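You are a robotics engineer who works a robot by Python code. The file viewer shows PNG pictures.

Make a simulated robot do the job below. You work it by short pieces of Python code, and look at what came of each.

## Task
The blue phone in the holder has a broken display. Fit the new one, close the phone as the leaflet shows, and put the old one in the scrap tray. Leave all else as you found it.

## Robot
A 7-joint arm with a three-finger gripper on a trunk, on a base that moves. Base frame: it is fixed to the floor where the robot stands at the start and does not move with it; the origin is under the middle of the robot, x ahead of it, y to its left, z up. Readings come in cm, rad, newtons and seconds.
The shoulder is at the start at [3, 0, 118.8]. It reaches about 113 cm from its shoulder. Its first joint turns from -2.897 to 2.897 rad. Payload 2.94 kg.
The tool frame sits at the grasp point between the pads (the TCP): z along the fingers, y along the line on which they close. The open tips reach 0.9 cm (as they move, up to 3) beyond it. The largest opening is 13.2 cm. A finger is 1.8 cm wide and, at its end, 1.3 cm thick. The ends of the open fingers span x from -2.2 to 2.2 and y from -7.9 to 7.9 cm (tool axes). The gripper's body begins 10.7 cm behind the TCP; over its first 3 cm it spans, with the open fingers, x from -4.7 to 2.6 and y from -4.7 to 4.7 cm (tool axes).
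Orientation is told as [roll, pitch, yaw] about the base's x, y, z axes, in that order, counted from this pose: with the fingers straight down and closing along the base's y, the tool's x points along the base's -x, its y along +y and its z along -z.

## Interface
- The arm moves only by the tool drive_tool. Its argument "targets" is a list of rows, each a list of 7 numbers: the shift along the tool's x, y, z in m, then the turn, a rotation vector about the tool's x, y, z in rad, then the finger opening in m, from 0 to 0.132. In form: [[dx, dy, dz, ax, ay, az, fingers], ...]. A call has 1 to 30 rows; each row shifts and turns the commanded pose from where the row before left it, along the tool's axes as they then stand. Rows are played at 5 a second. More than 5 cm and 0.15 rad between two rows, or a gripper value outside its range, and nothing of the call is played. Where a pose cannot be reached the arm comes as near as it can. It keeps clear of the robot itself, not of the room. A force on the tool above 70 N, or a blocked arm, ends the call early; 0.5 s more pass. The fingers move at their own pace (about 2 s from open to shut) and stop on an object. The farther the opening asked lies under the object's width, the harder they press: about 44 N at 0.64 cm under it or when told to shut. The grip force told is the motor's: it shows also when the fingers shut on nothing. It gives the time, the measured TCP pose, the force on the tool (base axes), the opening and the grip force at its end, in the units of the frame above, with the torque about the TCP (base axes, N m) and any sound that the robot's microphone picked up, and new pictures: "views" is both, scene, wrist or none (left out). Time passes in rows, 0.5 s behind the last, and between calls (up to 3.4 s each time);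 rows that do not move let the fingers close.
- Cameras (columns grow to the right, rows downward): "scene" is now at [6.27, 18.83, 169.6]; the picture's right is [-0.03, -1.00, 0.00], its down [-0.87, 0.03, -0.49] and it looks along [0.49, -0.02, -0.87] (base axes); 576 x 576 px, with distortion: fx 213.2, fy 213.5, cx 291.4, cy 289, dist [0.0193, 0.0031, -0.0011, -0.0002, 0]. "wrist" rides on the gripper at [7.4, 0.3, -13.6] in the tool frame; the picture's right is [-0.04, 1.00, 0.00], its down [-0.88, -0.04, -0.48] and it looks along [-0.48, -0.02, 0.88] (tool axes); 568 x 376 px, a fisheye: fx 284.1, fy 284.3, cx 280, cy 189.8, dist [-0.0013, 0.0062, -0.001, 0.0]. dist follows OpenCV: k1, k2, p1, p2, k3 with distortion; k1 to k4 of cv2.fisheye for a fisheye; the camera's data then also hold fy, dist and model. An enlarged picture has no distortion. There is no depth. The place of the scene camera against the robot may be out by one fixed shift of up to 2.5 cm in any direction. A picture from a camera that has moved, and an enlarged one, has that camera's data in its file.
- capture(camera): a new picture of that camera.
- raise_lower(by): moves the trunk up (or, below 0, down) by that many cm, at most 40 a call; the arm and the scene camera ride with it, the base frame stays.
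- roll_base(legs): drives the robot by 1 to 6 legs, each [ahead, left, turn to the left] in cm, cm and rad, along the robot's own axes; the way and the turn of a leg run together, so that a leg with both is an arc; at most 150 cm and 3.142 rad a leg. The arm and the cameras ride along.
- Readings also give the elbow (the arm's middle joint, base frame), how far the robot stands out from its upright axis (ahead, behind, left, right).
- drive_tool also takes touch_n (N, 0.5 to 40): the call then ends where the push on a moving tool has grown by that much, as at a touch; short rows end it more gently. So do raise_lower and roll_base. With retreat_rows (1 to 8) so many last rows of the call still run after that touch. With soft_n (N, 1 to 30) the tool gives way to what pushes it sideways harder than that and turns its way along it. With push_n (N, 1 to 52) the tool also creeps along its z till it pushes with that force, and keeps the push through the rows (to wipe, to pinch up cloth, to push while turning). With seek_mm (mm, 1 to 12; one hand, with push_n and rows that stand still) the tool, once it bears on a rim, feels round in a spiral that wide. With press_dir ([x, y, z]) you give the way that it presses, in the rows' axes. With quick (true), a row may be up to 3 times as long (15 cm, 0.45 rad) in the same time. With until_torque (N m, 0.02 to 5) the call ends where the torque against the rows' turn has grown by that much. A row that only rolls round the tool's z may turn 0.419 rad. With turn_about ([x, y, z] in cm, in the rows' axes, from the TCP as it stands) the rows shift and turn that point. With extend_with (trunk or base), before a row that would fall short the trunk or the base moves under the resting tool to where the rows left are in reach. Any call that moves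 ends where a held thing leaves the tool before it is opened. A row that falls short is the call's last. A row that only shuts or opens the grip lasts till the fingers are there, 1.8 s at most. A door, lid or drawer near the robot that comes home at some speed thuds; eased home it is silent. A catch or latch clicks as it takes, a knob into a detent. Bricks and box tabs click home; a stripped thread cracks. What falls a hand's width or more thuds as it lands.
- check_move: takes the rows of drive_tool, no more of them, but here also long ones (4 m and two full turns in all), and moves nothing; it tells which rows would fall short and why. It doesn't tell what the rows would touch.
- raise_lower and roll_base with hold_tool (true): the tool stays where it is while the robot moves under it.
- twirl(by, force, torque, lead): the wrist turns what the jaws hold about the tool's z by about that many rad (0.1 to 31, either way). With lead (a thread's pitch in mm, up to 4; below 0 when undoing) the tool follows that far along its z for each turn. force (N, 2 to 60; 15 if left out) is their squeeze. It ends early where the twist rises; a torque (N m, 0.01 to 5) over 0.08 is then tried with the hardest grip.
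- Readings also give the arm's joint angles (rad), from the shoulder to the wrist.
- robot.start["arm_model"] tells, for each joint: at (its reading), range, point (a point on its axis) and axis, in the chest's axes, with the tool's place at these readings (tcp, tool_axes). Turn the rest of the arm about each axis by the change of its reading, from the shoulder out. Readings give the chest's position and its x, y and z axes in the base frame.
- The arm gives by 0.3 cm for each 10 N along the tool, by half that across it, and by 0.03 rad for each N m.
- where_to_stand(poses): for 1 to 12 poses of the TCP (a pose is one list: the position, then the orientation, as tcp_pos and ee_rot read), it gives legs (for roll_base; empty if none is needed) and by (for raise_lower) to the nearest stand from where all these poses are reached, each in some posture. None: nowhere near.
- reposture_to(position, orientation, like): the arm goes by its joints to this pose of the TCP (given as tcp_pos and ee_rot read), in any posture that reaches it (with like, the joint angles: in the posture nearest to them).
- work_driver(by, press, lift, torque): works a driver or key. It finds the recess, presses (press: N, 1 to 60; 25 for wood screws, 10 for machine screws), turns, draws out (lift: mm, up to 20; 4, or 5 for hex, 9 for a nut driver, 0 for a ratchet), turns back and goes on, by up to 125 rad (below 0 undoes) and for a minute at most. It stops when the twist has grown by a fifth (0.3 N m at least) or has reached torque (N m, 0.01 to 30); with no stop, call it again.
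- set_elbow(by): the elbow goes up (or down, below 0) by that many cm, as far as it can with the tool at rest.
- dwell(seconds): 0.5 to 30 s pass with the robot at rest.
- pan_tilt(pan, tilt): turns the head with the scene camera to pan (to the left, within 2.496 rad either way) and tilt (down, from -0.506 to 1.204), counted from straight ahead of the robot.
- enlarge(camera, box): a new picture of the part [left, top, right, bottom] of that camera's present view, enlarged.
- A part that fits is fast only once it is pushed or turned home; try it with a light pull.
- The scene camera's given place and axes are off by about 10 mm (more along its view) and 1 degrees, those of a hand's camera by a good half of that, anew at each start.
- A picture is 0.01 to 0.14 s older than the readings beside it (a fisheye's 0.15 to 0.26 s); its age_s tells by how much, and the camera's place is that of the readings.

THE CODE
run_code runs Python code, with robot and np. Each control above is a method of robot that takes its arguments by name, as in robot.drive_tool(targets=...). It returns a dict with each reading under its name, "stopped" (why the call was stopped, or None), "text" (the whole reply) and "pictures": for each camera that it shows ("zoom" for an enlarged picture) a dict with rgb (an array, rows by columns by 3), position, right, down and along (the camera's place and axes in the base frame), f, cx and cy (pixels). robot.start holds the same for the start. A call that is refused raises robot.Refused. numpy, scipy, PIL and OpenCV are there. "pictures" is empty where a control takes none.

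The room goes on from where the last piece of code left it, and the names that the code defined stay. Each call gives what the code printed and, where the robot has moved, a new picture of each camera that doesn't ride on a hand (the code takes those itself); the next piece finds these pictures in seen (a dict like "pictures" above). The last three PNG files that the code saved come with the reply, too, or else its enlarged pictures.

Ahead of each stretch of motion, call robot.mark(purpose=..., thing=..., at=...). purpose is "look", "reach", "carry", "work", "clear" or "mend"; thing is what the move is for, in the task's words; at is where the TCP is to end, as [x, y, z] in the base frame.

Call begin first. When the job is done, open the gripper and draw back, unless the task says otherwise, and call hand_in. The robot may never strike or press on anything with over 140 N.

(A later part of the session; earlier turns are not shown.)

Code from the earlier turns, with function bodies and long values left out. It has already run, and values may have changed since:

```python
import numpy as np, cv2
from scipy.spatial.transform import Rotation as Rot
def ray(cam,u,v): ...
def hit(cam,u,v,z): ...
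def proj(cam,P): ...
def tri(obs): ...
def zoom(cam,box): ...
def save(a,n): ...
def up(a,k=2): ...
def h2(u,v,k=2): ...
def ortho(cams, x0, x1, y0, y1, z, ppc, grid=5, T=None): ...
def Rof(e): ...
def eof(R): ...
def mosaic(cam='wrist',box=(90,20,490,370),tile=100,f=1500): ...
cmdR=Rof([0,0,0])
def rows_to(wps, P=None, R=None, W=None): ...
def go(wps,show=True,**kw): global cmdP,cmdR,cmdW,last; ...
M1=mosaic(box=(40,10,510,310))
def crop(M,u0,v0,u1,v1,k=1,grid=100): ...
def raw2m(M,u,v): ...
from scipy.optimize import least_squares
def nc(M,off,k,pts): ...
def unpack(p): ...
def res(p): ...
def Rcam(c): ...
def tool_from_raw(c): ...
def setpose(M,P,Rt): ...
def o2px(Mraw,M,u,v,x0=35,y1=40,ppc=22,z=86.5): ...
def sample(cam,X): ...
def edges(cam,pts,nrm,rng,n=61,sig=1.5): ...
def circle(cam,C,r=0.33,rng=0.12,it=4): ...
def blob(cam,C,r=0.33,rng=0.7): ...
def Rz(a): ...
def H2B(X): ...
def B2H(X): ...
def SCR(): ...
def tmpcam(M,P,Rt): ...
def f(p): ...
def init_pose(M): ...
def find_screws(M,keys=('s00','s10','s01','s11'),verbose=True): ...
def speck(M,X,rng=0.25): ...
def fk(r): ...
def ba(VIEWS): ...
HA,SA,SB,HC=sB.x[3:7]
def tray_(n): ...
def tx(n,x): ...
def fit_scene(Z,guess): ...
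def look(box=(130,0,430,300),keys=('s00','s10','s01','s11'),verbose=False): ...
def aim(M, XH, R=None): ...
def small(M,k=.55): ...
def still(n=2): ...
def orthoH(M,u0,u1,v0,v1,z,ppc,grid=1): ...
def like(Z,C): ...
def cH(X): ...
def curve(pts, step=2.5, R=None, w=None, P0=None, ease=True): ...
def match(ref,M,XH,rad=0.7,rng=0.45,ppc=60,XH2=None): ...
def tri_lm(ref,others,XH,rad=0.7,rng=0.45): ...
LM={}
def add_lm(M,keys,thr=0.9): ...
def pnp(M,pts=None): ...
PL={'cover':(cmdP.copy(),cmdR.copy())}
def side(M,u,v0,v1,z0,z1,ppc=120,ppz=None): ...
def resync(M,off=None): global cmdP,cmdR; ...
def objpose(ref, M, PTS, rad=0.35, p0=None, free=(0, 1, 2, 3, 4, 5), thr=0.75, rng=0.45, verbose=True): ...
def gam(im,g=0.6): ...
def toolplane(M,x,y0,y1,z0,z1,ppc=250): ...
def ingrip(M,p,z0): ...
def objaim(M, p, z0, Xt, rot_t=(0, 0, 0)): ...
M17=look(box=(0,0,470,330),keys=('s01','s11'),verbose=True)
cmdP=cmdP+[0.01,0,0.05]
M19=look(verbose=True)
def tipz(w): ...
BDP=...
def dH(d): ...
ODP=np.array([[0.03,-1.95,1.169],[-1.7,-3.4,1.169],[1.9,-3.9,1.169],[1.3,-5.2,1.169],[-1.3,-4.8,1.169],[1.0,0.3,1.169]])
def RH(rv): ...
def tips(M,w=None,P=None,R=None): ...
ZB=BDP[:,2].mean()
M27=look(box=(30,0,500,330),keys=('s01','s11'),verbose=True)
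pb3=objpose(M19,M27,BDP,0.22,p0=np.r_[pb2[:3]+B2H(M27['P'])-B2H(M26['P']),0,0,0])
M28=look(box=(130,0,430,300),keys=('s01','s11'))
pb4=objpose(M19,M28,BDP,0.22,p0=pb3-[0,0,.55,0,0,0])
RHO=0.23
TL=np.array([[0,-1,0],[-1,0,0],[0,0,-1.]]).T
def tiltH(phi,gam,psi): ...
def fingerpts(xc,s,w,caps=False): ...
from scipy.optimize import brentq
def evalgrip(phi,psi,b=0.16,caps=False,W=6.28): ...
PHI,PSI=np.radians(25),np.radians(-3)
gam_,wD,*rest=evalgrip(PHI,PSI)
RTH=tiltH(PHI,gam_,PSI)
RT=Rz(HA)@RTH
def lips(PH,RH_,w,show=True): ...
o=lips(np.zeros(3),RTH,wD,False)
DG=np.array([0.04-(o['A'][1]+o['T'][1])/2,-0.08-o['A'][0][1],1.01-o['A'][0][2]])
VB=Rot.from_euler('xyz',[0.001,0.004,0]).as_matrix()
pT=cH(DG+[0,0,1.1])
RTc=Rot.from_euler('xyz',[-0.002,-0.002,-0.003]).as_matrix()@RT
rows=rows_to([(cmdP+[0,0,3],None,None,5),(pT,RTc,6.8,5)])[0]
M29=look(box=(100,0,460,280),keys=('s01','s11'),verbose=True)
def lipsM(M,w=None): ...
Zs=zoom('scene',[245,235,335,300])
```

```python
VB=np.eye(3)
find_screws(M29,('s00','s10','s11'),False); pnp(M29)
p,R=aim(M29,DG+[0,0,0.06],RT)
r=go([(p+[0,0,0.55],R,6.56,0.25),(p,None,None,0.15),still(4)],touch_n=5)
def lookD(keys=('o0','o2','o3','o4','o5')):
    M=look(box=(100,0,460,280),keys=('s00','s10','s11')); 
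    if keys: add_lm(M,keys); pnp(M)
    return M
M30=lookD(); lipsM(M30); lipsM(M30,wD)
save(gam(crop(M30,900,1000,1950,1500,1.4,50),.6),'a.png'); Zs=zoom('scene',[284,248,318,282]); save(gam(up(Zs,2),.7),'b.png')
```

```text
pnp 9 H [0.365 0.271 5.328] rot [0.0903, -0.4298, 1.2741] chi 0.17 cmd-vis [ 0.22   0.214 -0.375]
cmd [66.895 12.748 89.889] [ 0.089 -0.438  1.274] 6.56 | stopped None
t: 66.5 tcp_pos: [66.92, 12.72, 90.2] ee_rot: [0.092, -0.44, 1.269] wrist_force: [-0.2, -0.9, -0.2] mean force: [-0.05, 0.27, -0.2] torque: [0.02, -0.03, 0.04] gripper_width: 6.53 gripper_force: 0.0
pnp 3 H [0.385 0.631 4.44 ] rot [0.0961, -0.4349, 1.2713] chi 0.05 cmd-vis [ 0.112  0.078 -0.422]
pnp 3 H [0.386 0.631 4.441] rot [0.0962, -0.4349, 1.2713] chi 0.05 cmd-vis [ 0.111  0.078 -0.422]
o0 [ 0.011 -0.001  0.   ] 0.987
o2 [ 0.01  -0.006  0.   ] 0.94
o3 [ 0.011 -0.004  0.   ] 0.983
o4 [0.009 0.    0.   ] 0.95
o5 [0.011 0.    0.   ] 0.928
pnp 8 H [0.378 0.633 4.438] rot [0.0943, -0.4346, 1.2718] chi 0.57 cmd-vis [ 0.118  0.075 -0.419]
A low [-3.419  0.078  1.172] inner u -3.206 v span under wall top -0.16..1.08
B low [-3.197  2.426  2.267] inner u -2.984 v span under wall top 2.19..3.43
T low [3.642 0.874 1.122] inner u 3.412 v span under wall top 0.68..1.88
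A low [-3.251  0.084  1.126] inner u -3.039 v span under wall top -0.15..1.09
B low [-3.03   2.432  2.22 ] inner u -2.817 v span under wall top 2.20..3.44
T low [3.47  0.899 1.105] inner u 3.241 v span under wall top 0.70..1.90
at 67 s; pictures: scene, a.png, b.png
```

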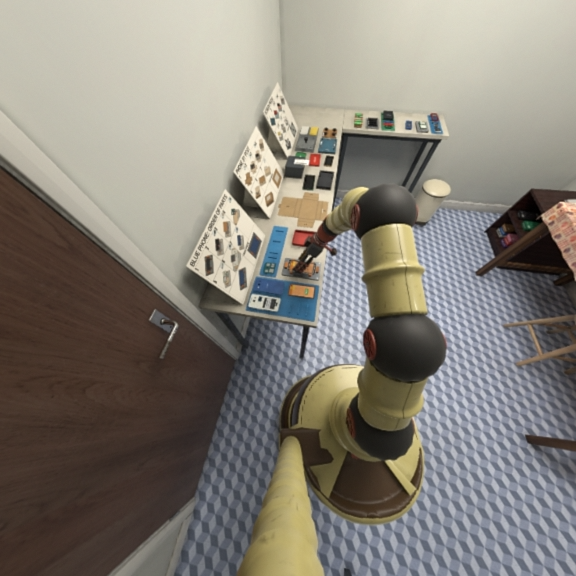

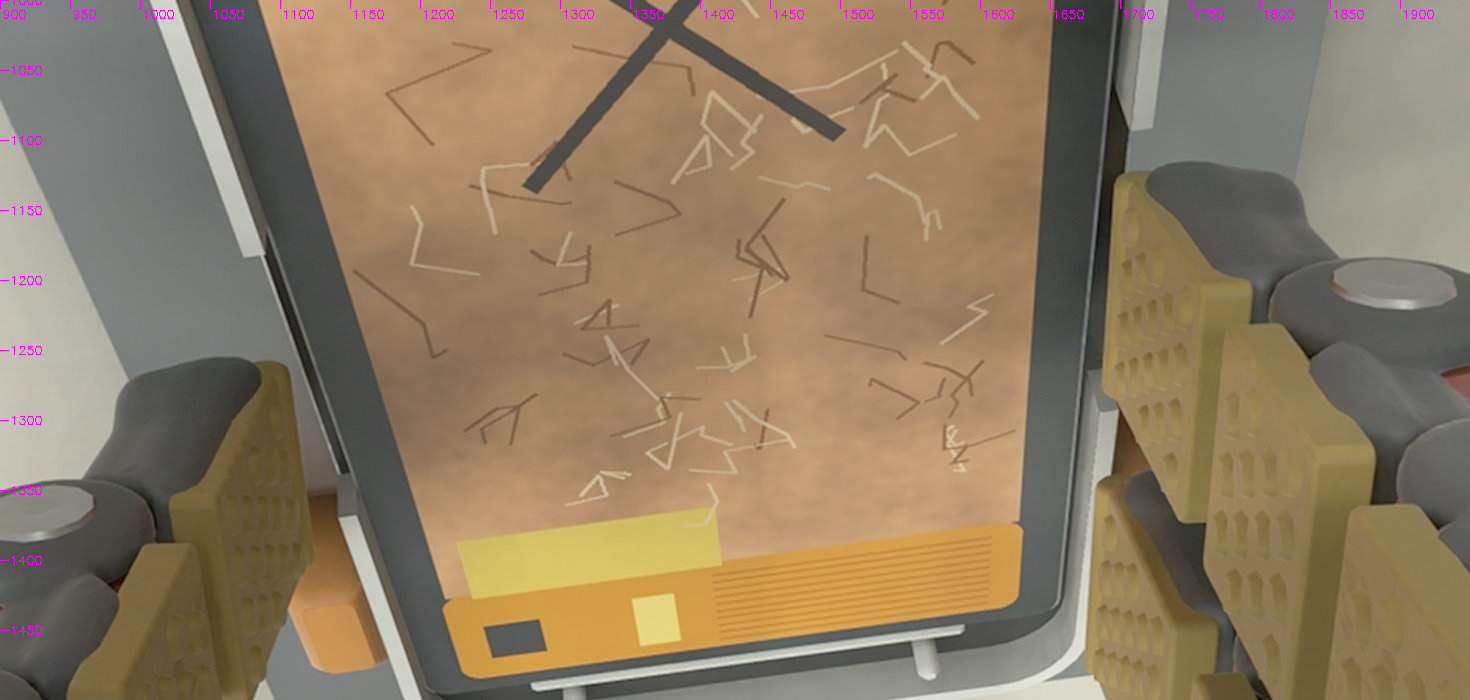

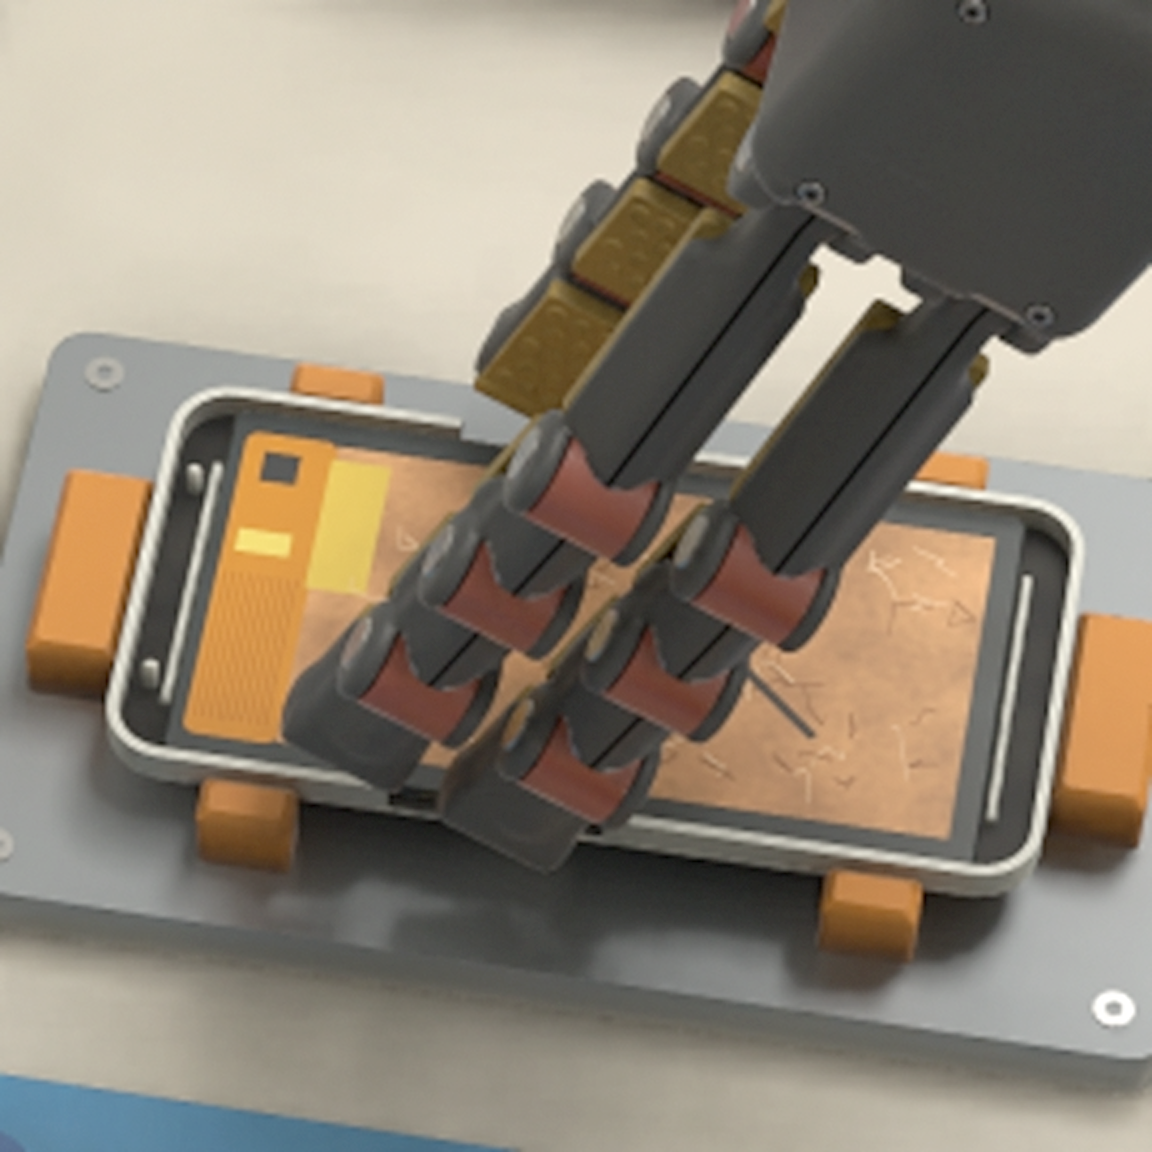

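```python
r=go([(cmdP+dH([-0.04,-0.13,-0.115]),None,None,0.1),still(4)],touch_n=5)
M31=lookD(); lipsM(M31); lipsM(M31,wD)
save(gam(crop(M31,900,1000,1950,1500,1.4,50),.6),'a.png')
```

```text
cmd [66.83  12.629 89.774] [ 0.089 -0.438  1.274] 6.56 | stopped None
t: 67.9 tcp_pos: [66.72, 12.6, 90.17] ee_rot: [0.092, -0.44, 1.269] wrist_force: [0.0, -0.4, 0.2] mean force: [0.01, 0.3, 0.05] torque: [0.0, 0.01, 0.03] gripper_width: 6.53 gripper_force: 0.0
pnp 3 H [0.321 0.509 4.356] rot [0.0981, -0.4348, 1.2705] chi 0.12 cmd-vis [ 0.134  0.066 -0.453]
pnp 3 H [0.322 0.509 4.356] rot [0.0982, -0.4348, 1.2705] chi 0.12 cmd-vis [ 0.133  0.066 -0.453]
o0 [0.014 0.004 0.   ] 0.989
o2 [ 0.013 -0.003  0.   ] 0.977
o3 [ 0.014 -0.002  0.   ] 0.994
o4 [0.011 0.005 0.   ] 0.93
o5 [0.012 0.004 0.   ] 0.938
pnp 8 H [0.313 0.511 4.353] rot [0.096, -0.4345, 1.271] chi 0.73 cmd-vis [ 0.142  0.062 -0.449]
A low [-3.49  -0.044  1.093] inner u -3.277 v span under wall top -0.28..0.96
B low [-3.266  2.304  2.187] inner u -3.053 v span under wall top 2.07..3.31
T low [3.571 0.752 1.032] inner u 3.341 v span under wall top 0.56..1.76
A low [-3.322 -0.038  1.046] inner u -3.109 v span under wall top -0.27..0.97
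B low [-3.099  2.31   2.141] inner u -2.886 v span under wall top 2.07..3.31
T low [3.4   0.776 1.015] inner u 3.170 v span under wall top 0.58..1.78
at 68 s; pictures: scene, a.png
```

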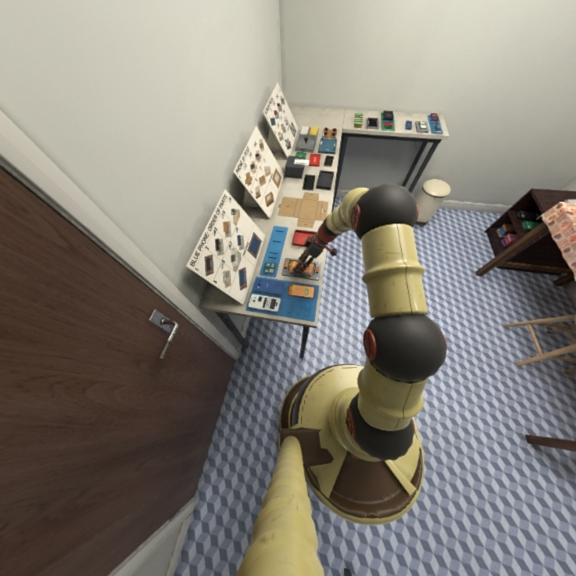

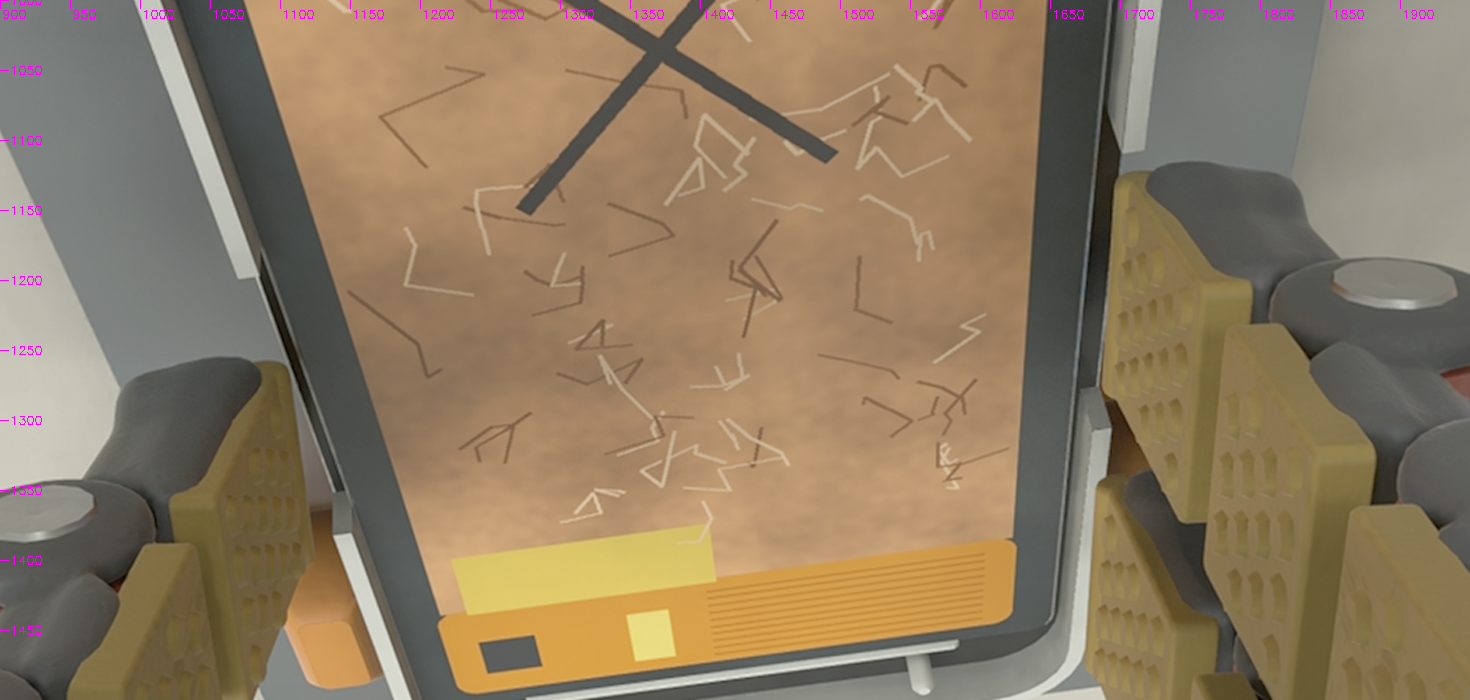

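```python
r=go([(cmdP+dH([-0.01,0,-0.05]),RH([0,-0.008,0])@cmdR,None,0.1),still(1),(None,None,6.06,1,1),still(4)])
M32=lookD(None); lipsM(M32); pd=objpose(M19,M32,ODP,0.4); ingrip(M32,pd,1.169)
save(gam(crop(M32,900,1000,1950,1500,1.4,50),.6),'a.png')
```

```text
cmd [66.82  12.631 89.724] [ 0.08  -0.439  1.278] 6.06 | stopped None
t: 69.9 tcp_pos: [66.72, 12.59, 90.17] ee_rot: [0.088, -0.438, 1.271] wrist_force: [-0.8, -0.2, 2.2] mean force: [-1.3, 0.13, 0.98] torque: [0.0, 0.06, 0.0] gripper_width: 6.3 gripper_force: 7.6
pnp 3 H [0.306 0.498 4.356] rot [0.0913, -0.4341, 1.2729] chi 0.04 cmd-vis [ 0.141  0.075 -0.502]
pnp 3 H [0.307 0.498 4.356] rot [0.0914, -0.4341, 1.2728] chi 0.04 cmd-vis [ 0.14   0.076 -0.502]
A low [-3.368 -0.055  1.049] inner u -3.156 v span under wall top -0.29..0.95
B low [-3.149  2.294  2.143] inner u -2.937 v span under wall top 2.06..3.30
T low [3.464 0.753 1.036] inner u 3.233 v span under wall top 0.56..1.76
obj shift [-0.001  0.007  0.014] rot [-0.0002, 0.0034, 0.0002] n 6 rms 0.03
in grip [1.803 0.017 2.673] [-0.4379, -0.0663, 0.0712]
at 70 s; pictures: scene, a.png
```

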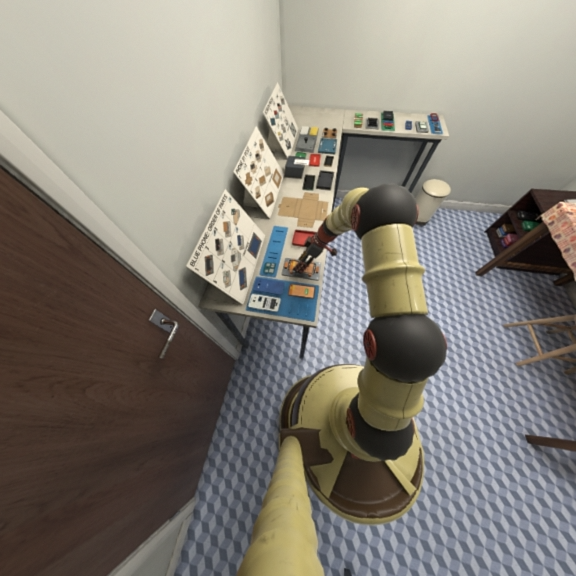

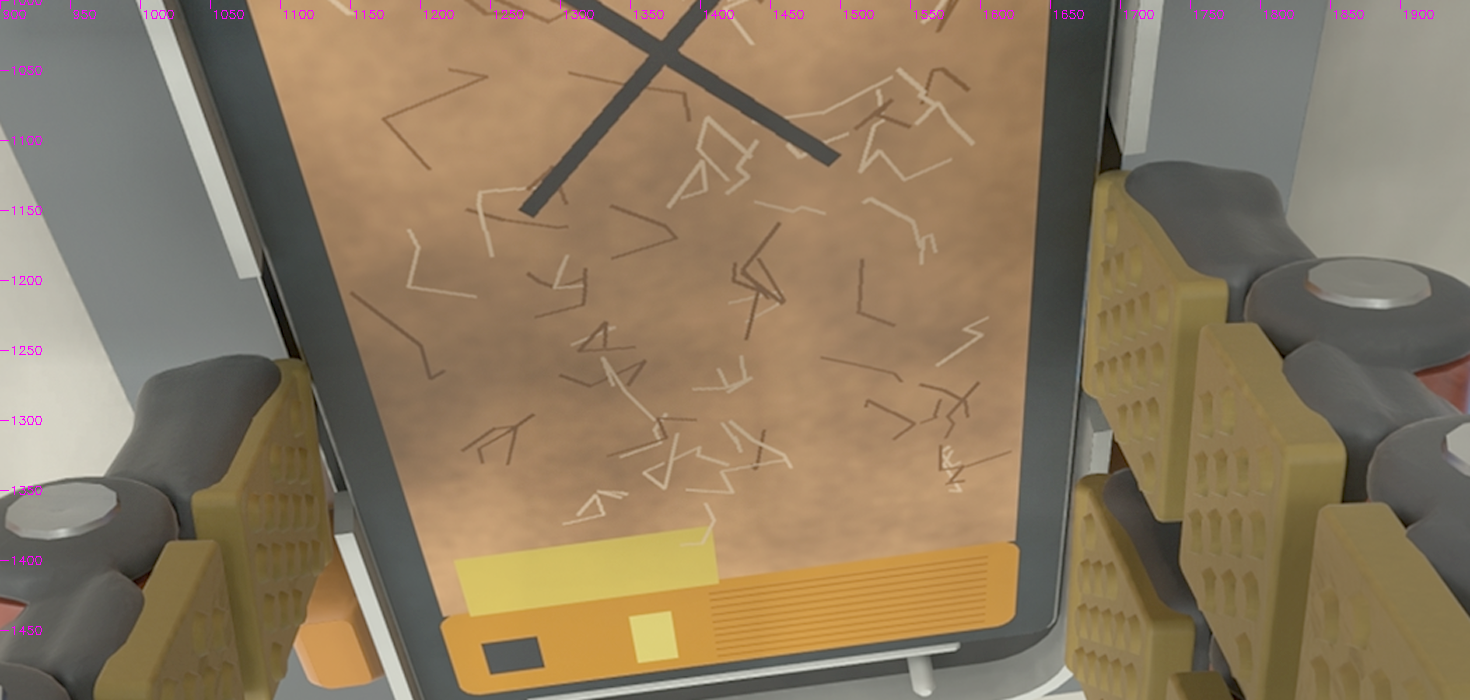

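```python
robot.mark(purpose='work',thing='old display: lift it out of the shell',at=(cmdP+[0,0,0.8]).tolist())
r=go([(cmdP+dH([0,0.04,0.8]),None,None,0.09),still(3)],touch_n=6)
M33=lookD(None); lipsM(M33); pd2=objpose(M19,M33,ODP,0.4,p0=[0,0,.4,0,0,0],rng=0.6); ingrip(M33,pd2,1.169)
save(small(M33,.45),'a.png'); Zs=zoom('scene',[284,248,318,282]); save(gam(up(Zs,2),.7),'b.png')
```

```text
cmd [66.828 12.67  90.524] [ 0.08  -0.439  1.278] 6.06 | stopped None
t: 72.5 tcp_pos: [66.82, 12.73, 90.86] ee_rot: [0.086, -0.439, 1.271] wrist_force: [0.0, 0.0, 0.0] mean force: [0.3, 0.03, -0.23] torque: [0.01, -0.03, 0.03] gripper_width: 6.3 gripper_force: 7.8
pnp 2 H [0.248 0.547 5.104] rot [0.0879, -0.4348, 1.2748] chi 0.01 cmd-vis [ 0.196  0.055 -0.45 ]
pnp 2 H [0.248 0.547 5.104] rot [0.0879, -0.4348, 1.2748] chi 0.01 cmd-vis [ 0.196  0.055 -0.45 ]
A low [-3.417 -0.006  1.785] inner u -3.205 v span under wall top -0.24..1.00
B low [-3.202  2.342  2.88 ] inner u -2.990 v span under wall top 2.11..3.35
T low [3.415 0.804 1.795] inner u 3.184 v span under wall top 0.61..1.81
obj shift [-0.049  0.057  0.761] rot [0.0006, 0.0, 0.0007] n 6 rms 0.03
in grip [1.803 0.016 2.674] [-0.4375, -0.0664, 0.0712]
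at 73 s; pictures: scene, a.png, b.png
```

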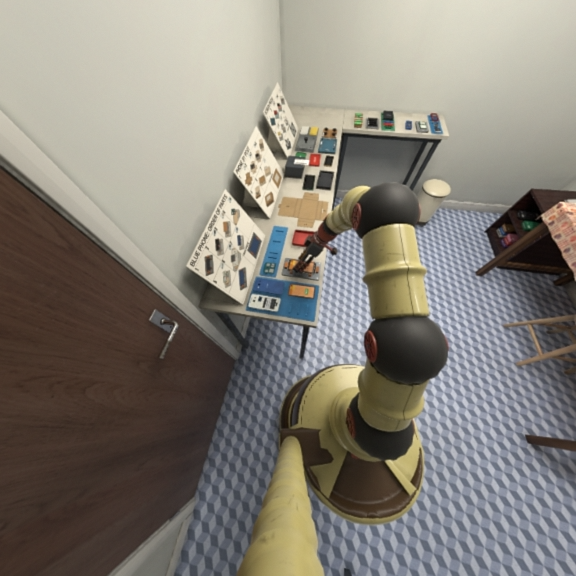

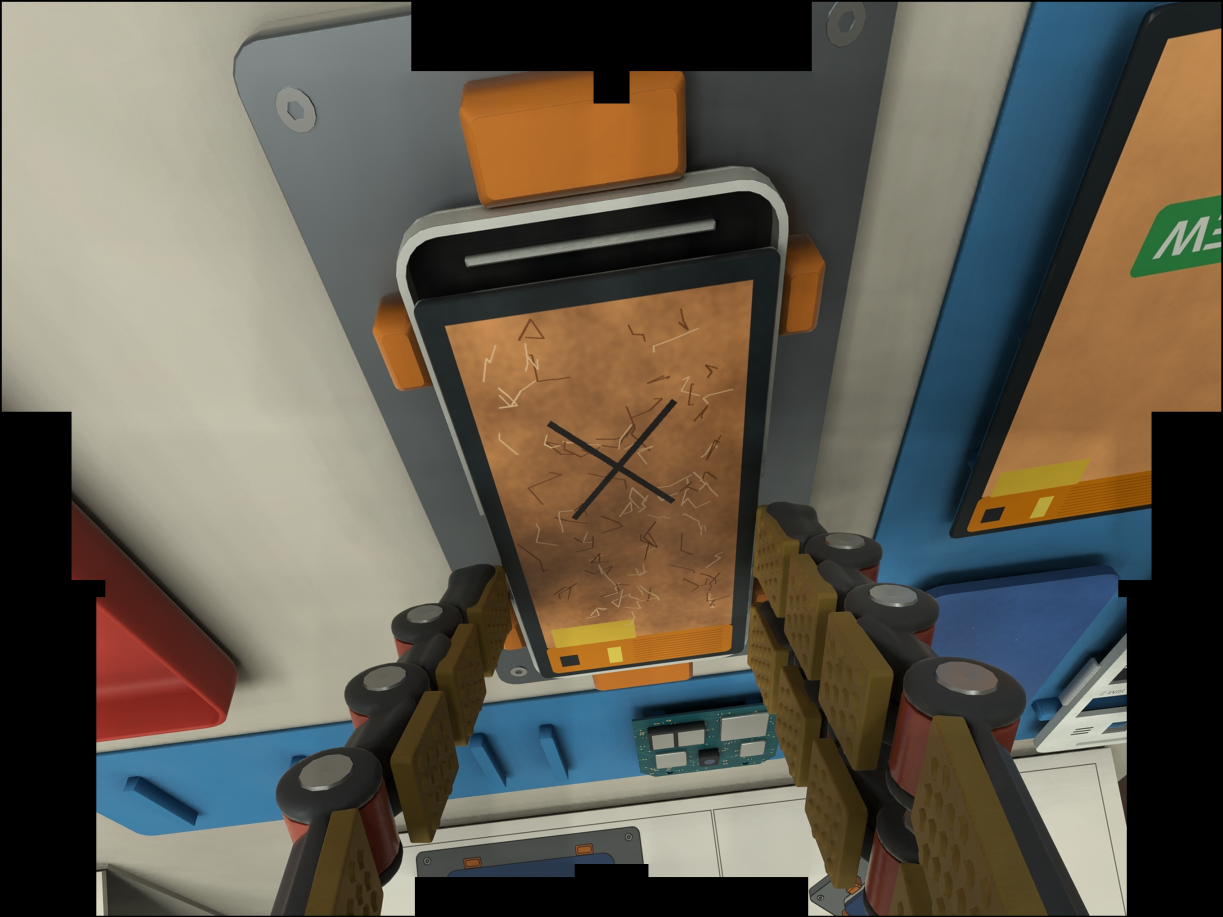

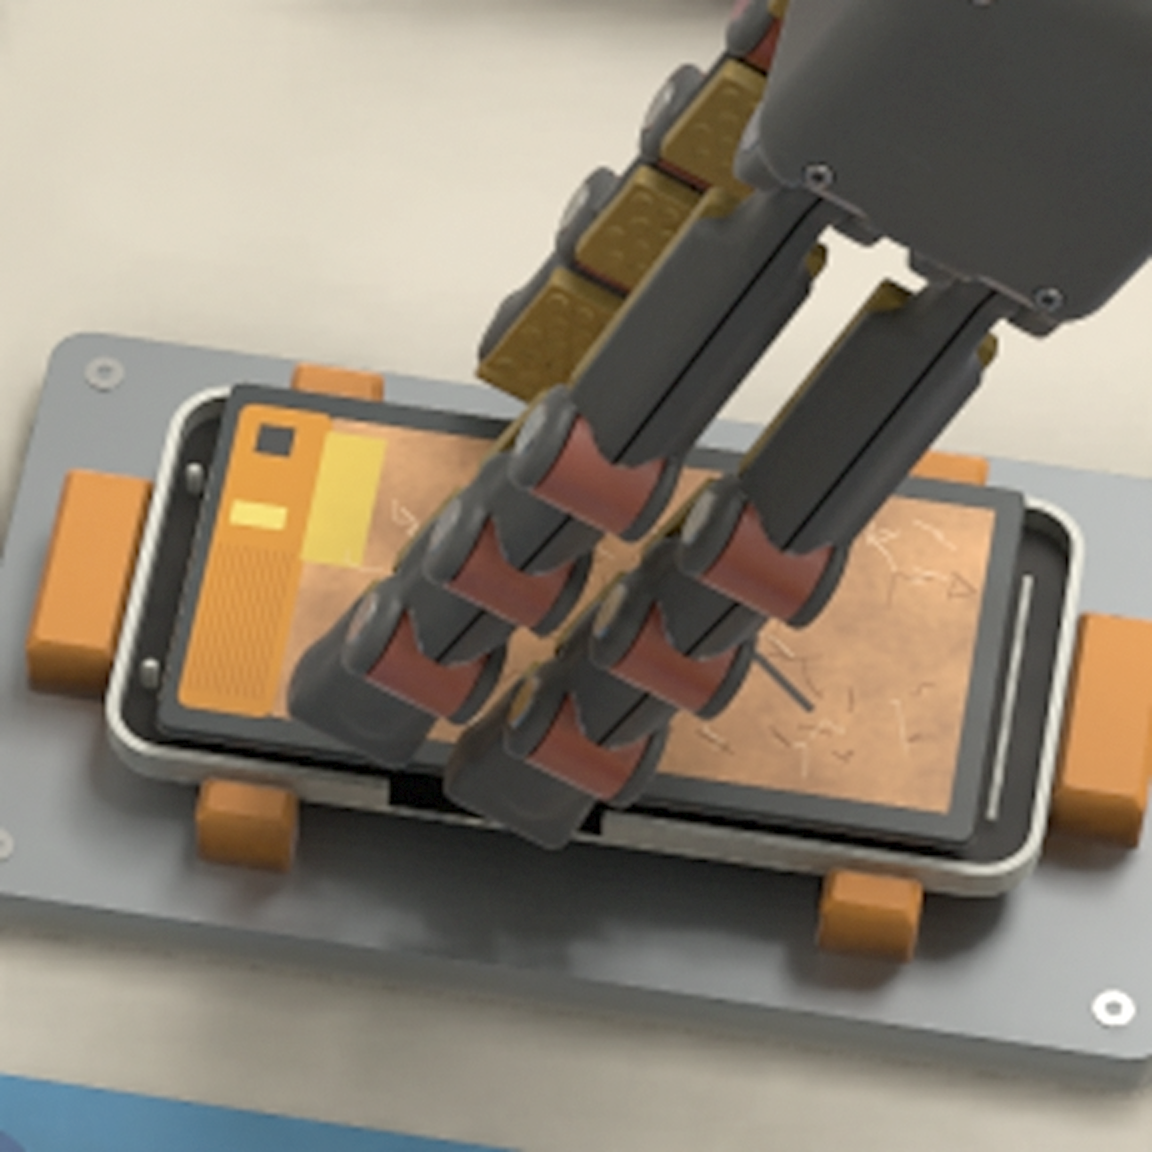

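```python
OLD=np.array([-21.35,-2.0,0.138])
p,R=objaim(M33,pd2,1.169,OLD+[0,0,0.45]); p=p+dH([-0.2,0,-0.06])
robot.mark(purpose='carry',thing='old display to the free ribs of the mat',at=(p-[0,0,.45]).tolist())
r=go(curve([cmdP+dH([-2,0,2.0]),p+dH([1,0,3.6]),p],2.0,R)+[still(2)])
M34=look(box=(0,0,500,300),keys=('s00','s01'),verbose=True); add_lm(M34,['d_00','d_10','d_y','m_fl','m_fr'],0.85); pnp(M34)
pd3=objpose(M19,M34,ODP,0.4,p0=np.r_[pd2[:3]+B2H(M34['P'])-B2H(M33['P']),0,0,0],rng=0.6); ingrip(M34,pd3,1.169)
save(orthoH(M34,-28,6,-11,12,0.138,42),'a.png'); Zs=zoom('scene',[270,250,335,325]); save(up(Zs,2),'b.png')
```

```text
cmd [45.358 15.032 89.122] [ 0.08  -0.438  1.278] 6.06 | stopped None
t: 76.0 tcp_pos: [45.1, 15.25, 89.59] ee_rot: [0.086, -0.439, 1.271] wrist_force: [0.3, -0.9, 0.1] mean force: [0.44, -0.15, -0.54] torque: [-0.02, 0.01, 0.0] gripper_width: 6.3 gripper_force: 8.5
s00 [-4.566 -8.069  0.   ] 0.292 0.0025 True
s01 [-4.467  8.388  0.   ] 0.295 0.0048 True
pnp 2 H [-21.379  -1.437   3.806] rot [0.0864, -0.4344, 1.2738] chi 0.0 cmd-vis [ 0.305 -0.04  -0.555]
s00 [-4.374 -8.254  0.   ] 0.294 0.0021 True
s01 [-4.374  8.255  0.   ] 0.295 0.0044 True
pnp 2 H [-21.378  -1.437   3.806] rot [0.0864, -0.4344, 1.2738] chi 0.0 cmd-vis [ 0.304 -0.04  -0.554]
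d_00 [-0.007  0.022  0.   ] 0.992
d_10 [0.011 0.014 0.   ] 0.995
d_y [0.019 0.028 0.   ] 0.676
m_fl [-0.098  0.196  0.   ] 0.869
m_fr [0.062 0.005 0.   ] 0.971
pnp 6 H [-21.403  -1.485   3.628] rot [0.0758, -0.437, 1.2812] chi 5.33 cmd-vis [ 0.338  0.001 -0.376]
obj shift [-21.664  -1.964  -0.723] rot [0.0035, -0.0115, 0.0022] n 6 rms 0.04
in grip [1.799 0.017 2.681] [-0.4359, -0.0667, 0.0716]
at 76 s; pictures: scene, a.png, b.png
```

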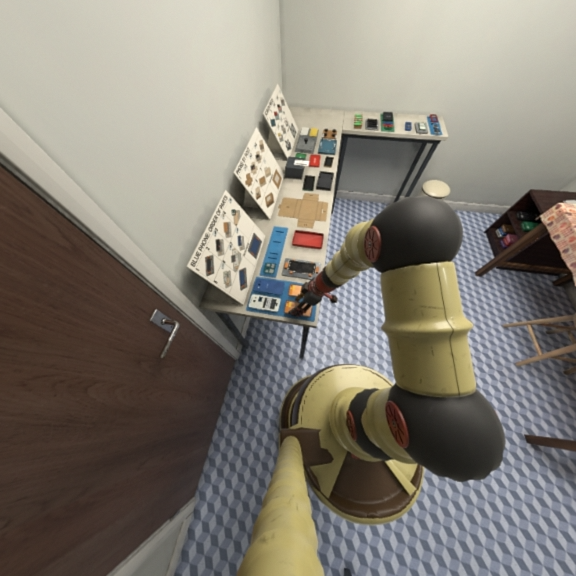

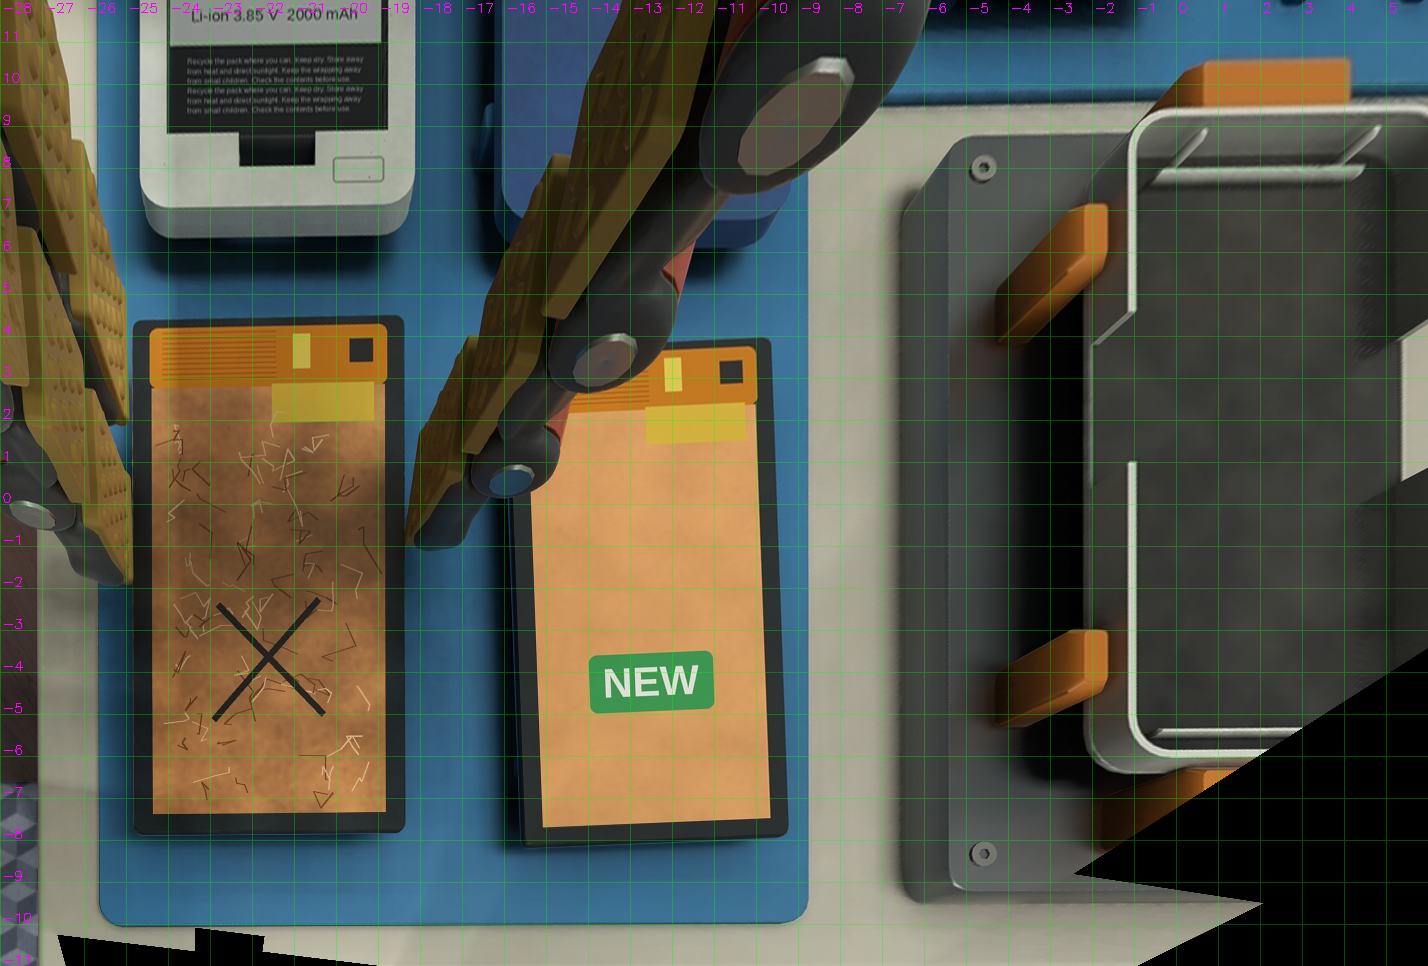

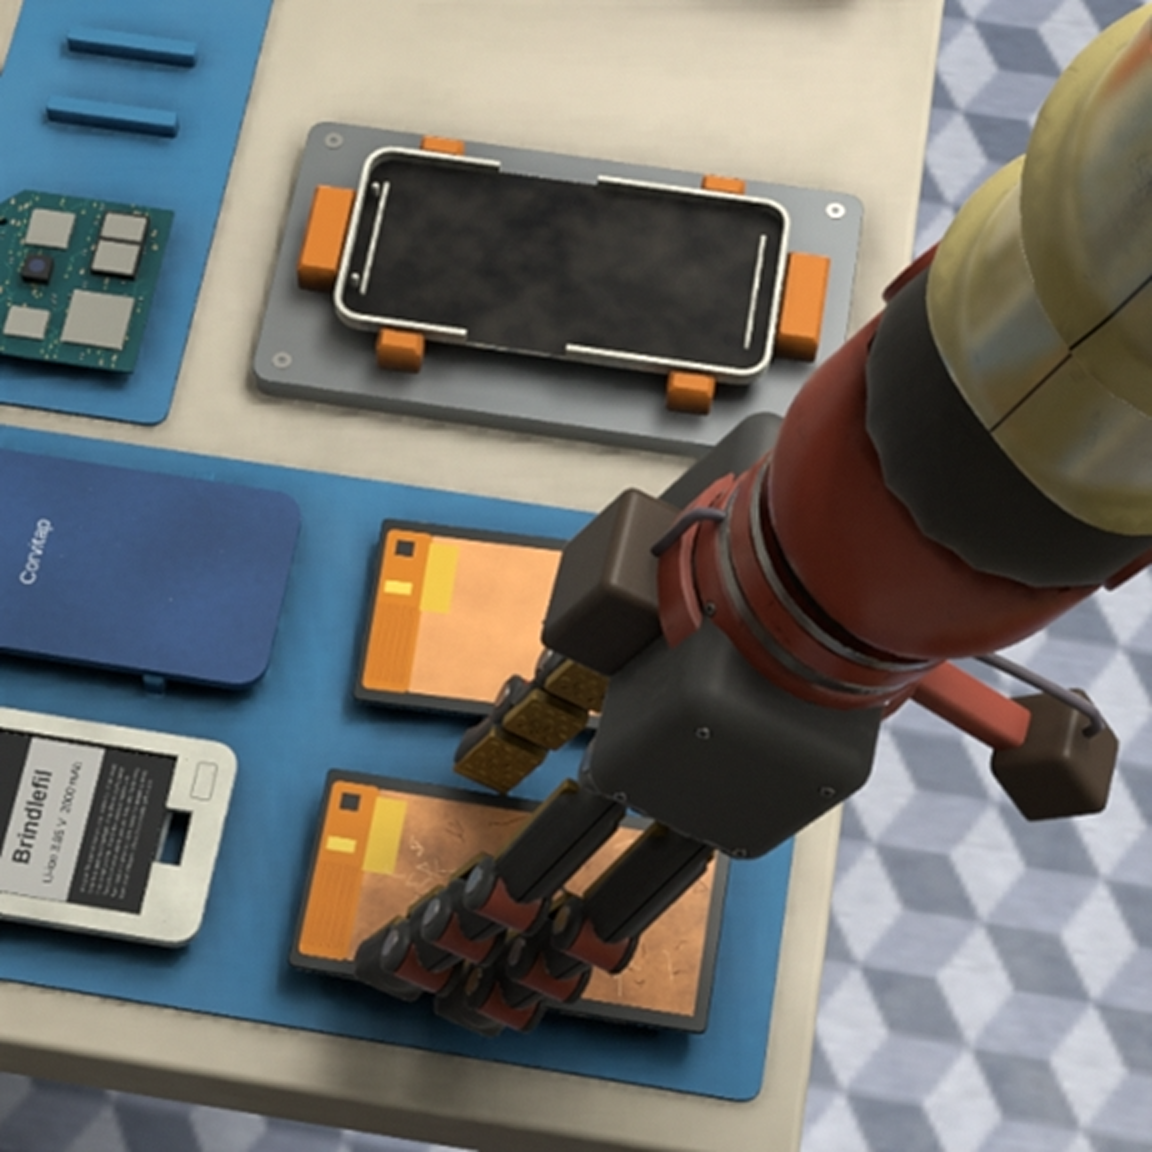

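```python
for k in ('m_fl','m_fr'): M34['ft'].pop(k,None)
pnp(M34); pd3=objpose(M19,M34,ODP,0.4,p0=pd3); ingrip(M34,pd3,1.169)
p,R=objaim(M34,pd3,1.169,OLD+[-0.05,0,-0.04],pd3[3:])
assert 0.3<cmdP[2]-p[2]<0.7
r=go([(p,R,None,0.14),still(4)],touch_n=4)
M35=look(box=(0,0,460,280),keys=('s00','s01')); add_lm(M35,['d_00','d_10']); pnp(M35)
pd4=objpose(M19,M35,ODP,0.4,p0=np.r_[pd3[:3]+B2H(M35['P'])-B2H(M34['P']),0,0,0]); ingrip(M35,pd4,1.169)
# the new display's place, from the copper field's edges
def rectfit(M,p0,z0,free=(0,1,5),rng=0.25,verbose=True):
    hw,v0=2.705,-5.535; segs=[]
    for s in(-1,1):
        for v in np.linspace(-5.3,4.1,40): segs.append((s*hw,v,s,0))
    for u in np.linspace(-2.5,2.5,25): segs.append((u,v0,0,-1))
    for u in np.linspace(-2.3,2.3,25): segs.append((u,5.735,0,1))
    S=np.array(segs); X=np.c_[S[:,:2],0*S[:,0]]; N=np.c_[S[:,2:],0*S[:,0]]; p=np.array(p0,float); fr=list(free)
    def T(p,X): return H2B(Rot.from_rotvec(p[3:]).apply(X)+p[:3]+[0,0,z0])
    for it in range(4):
        Pw=T(p,X); Nw=T(p,X+N)-Pw; d,g=edges(M,Pw,Nw,rng if it<2 else 0.1,sig=2); E=Pw+d[:,None]*Nw; ok=g>0.4*np.median(g)
        o=M['position']; D=E[ok]-o
        def f(q):
            pp=p.copy(); pp[fr]=q; Rr=Rz(HA)@Rot.from_rotvec(pp[3:]).as_matrix(); oo=Rr.T@(o-T(pp,np.zeros(3))); dd=D@Rr
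            Q=oo+dd*(-oo[2]/dd[:,2])[:,None]; return ((Q-X[ok])*N[ok]).sum(1)
        s=least_squares(f,p[fr],loss='cauchy',f_scale=0.05 if it<2 else 0.01); p[fr]=s.x
    if verbose: print('display at',p[:3]+[0,0,z0],'rot',np.round(p[3:],4).tolist(),'med res',round(float(np.median(abs(s.fun))),4),ok.sum())
    return p
rectfit(M29,[0.04,0,0,0,0,0],1.169); rectfit(M29,[0.04,0,0,0,0,0],1.169,range(6))
for M in (M17,M1,M34): pn=rectfit(M,[-12.5,-1.95,0,0,0,0.03],0.138)
```

```text
pnp 4 H [-21.368  -1.451   3.763] rot [0.0845, -0.4353, 1.2757] chi 0.31 cmd-vis [ 0.297 -0.025 -0.512]
obj shift [-21.656  -1.932  -0.585] rot [0.0025, -0.0035, 0.0004] n 6 rms 0.04
in grip [1.799 0.017 2.681] [-0.4359, -0.0668, 0.0716]
cmd [45.595 14.913 88.636] [ 0.08  -0.438  1.278] 6.06 | stopped stopped in row 6: the force on the tool changed by as much as was asked; the commanded pose now lies on the row's line, as far along as the tool got
t: 77.7 tcp_pos: [45.42, 14.81, 89.23] ee_rot: [0.086, -0.439, 1.271] wrist_force: [-1.0, 0.5, -0.9] mean force: [-0.38, -1.13, 2.56] torque: [-0.04, -0.04, 0.02] gripper_width: 6.3 gripper_force: 7.8 stopped in row 6: the force on the tool changed by as much as was asked; the commanded pose now lies on the row's line, as far along as the tool got
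pnp 2 H [-20.956  -1.603   3.359] rot [0.0867, -0.4339, 1.2743] chi 0.01 cmd-vis [ 0.161  0.09  -0.593]
pnp 2 H [-20.955  -1.603   3.358] rot [0.0867, -0.4339, 1.2743] chi 0.01 cmd-vis [ 0.161  0.09  -0.593]
d_00 [-0.012  0.018  0.   ] 0.994
d_10 [0.005 0.011 0.   ] 0.994
pnp 4 H [-20.942  -1.616   3.329] rot [0.0856, -0.4347, 1.2758] chi 0.25 cmd-vis [ 0.15   0.105 -0.563]
obj shift [-21.23   -2.102  -1.018] rot [0.0001, -0.002, 0.0008] n 6 rms 0.04
in grip [1.801 0.014 2.678] [-0.4378, -0.0664, 0.0713]
display at [ 0.044 -0.003  1.169] rot [0.0, 0.0, -0.0002] med res 0.0026 130
display at [0.037 0.038 1.237] rot [0.027, 0.0042, 0.0041] med res 0.004 127
display at [-12.524  -1.991   0.138] rot [0.0, 0.0, 0.0351] med res 0.0037 130
display at [-12.533  -1.998   0.138] rot [0.0, 0.0, 0.0359] med res 0.002 96
display at [-12.526  -1.996   0.138] rot [0.0, 0.0, 0.0348] med res 0.0059 107
at 78 s; pictures: scene, 838_zoom.png, 839_zoom.png, 840_zoom.png
```

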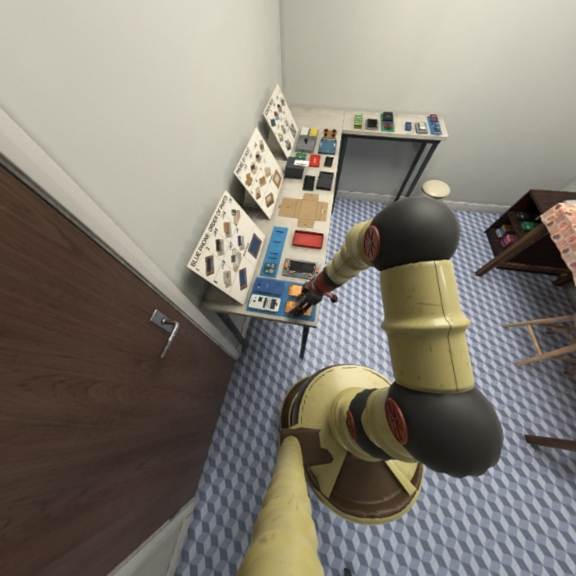

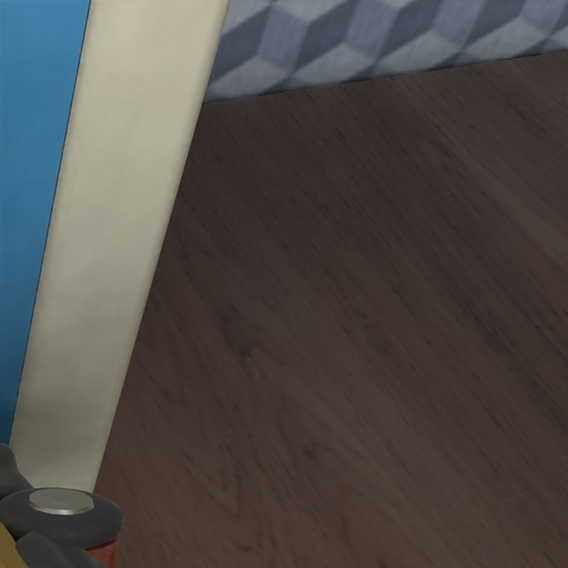

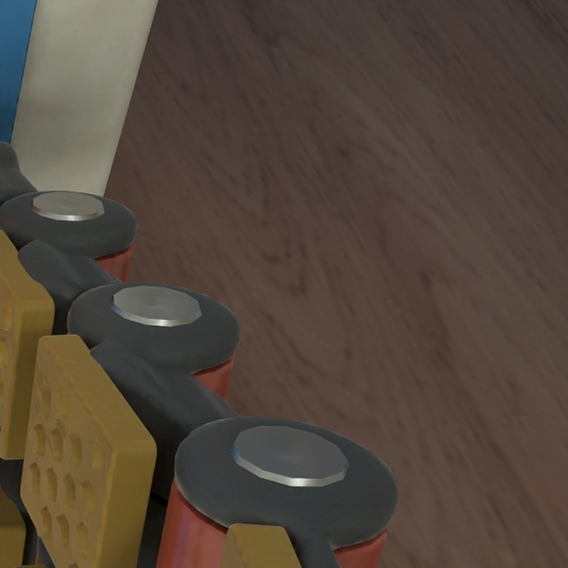

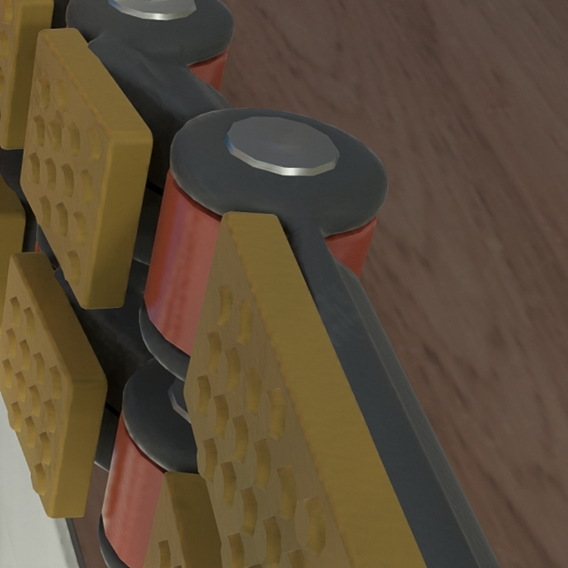

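```python
cmdP=cmdP+[0,0,0.04]
NEW=np.array([-12.527,-1.995,0.138]); NA=0.0352
NG=NEW+Rz(NA)@np.array([0.263,0.48,3.11]); RN=Rz(NA)@M32['R']
pN=H2B(NG)+np.array([0.2,0.1,-0.48]); RNc=Rz(NA)@RH([0,0.003,0])@cmdR
robot.mark(purpose='clear',thing='old display',at=(cmdP+[0,0,0.7]).tolist())
r=go([(None,None,6.85,1,1),(cmdP+[0,0,0.7],None,None,0.35)])
robot.mark(purpose='reach',thing='new display',at=pN.tolist())
r=go(curve([cmdP+[0,0,1.6],pN+[0,0,2.3],pN+[0,0,0.55]],1.8,RNc)+[still(2)])
def lookN():
    M=look(box=(0,0,460,280),keys=('s00','s01','s11')); return M
M36=lookN(); add_lm(M36,['d_00','d_10']); pnp(M36); rectfit(M36,pn,0.138); lipsM(M36); print(NG,eof(RN))
save(small(M36,.3),'a.png')
```

```text
cmd [45.595 14.913 89.376] [ 0.08  -0.438  1.278] 6.85 | stopped None
t: 79.0 tcp_pos: [45.54, 14.81, 89.88] ee_rot: [0.086, -0.437, 1.271] wrist_force: [-0.5, 0.4, -0.4] torque: [0.02, 0.0, 0.02] gripper_width: 6.8 gripper_force: 0.0
cmd [54.147 13.254 89.189] [ 0.083 -0.438  1.311] 6.85 | stopped None
t: 80.9 tcp_pos: [54.06, 13.24, 89.73] ee_rot: [0.09, -0.442, 1.303] wrist_force: [-0.1, -0.2, -0.4] mean force: [0.24, -0.02, 0.19] torque: [0.02, -0.02, 0.0] gripper_width: 6.8 gripper_force: 0.0
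d_00 [-0.063  0.092  0.   ] 0.99
d_10 [-0.082  0.082  0.   ] 0.998
pnp 3 H [-12.172  -1.517   3.931] rot [0.0907, -0.4386, 1.3078] chi 0.18 cmd-vis [ 0.095  0.133 -0.613]
display at [-12.529  -1.994   0.138] rot [0.0, 0.0, 0.0351] med res 0.004 130
A low [-16.068  -2.201   0.689] inner u -15.854 v span under wall top -2.43..-1.21
B low [-15.932   0.149   1.793] inner u -15.717 v span under wall top -0.08..1.14
T low [-8.77  -1.167  0.645] inner u -8.999 v span under wall top -1.37..-0.17
[-12.281  -1.506   3.248] [ 0.091 -0.434  1.308]
at 81 s; pictures: scene, a.png
```

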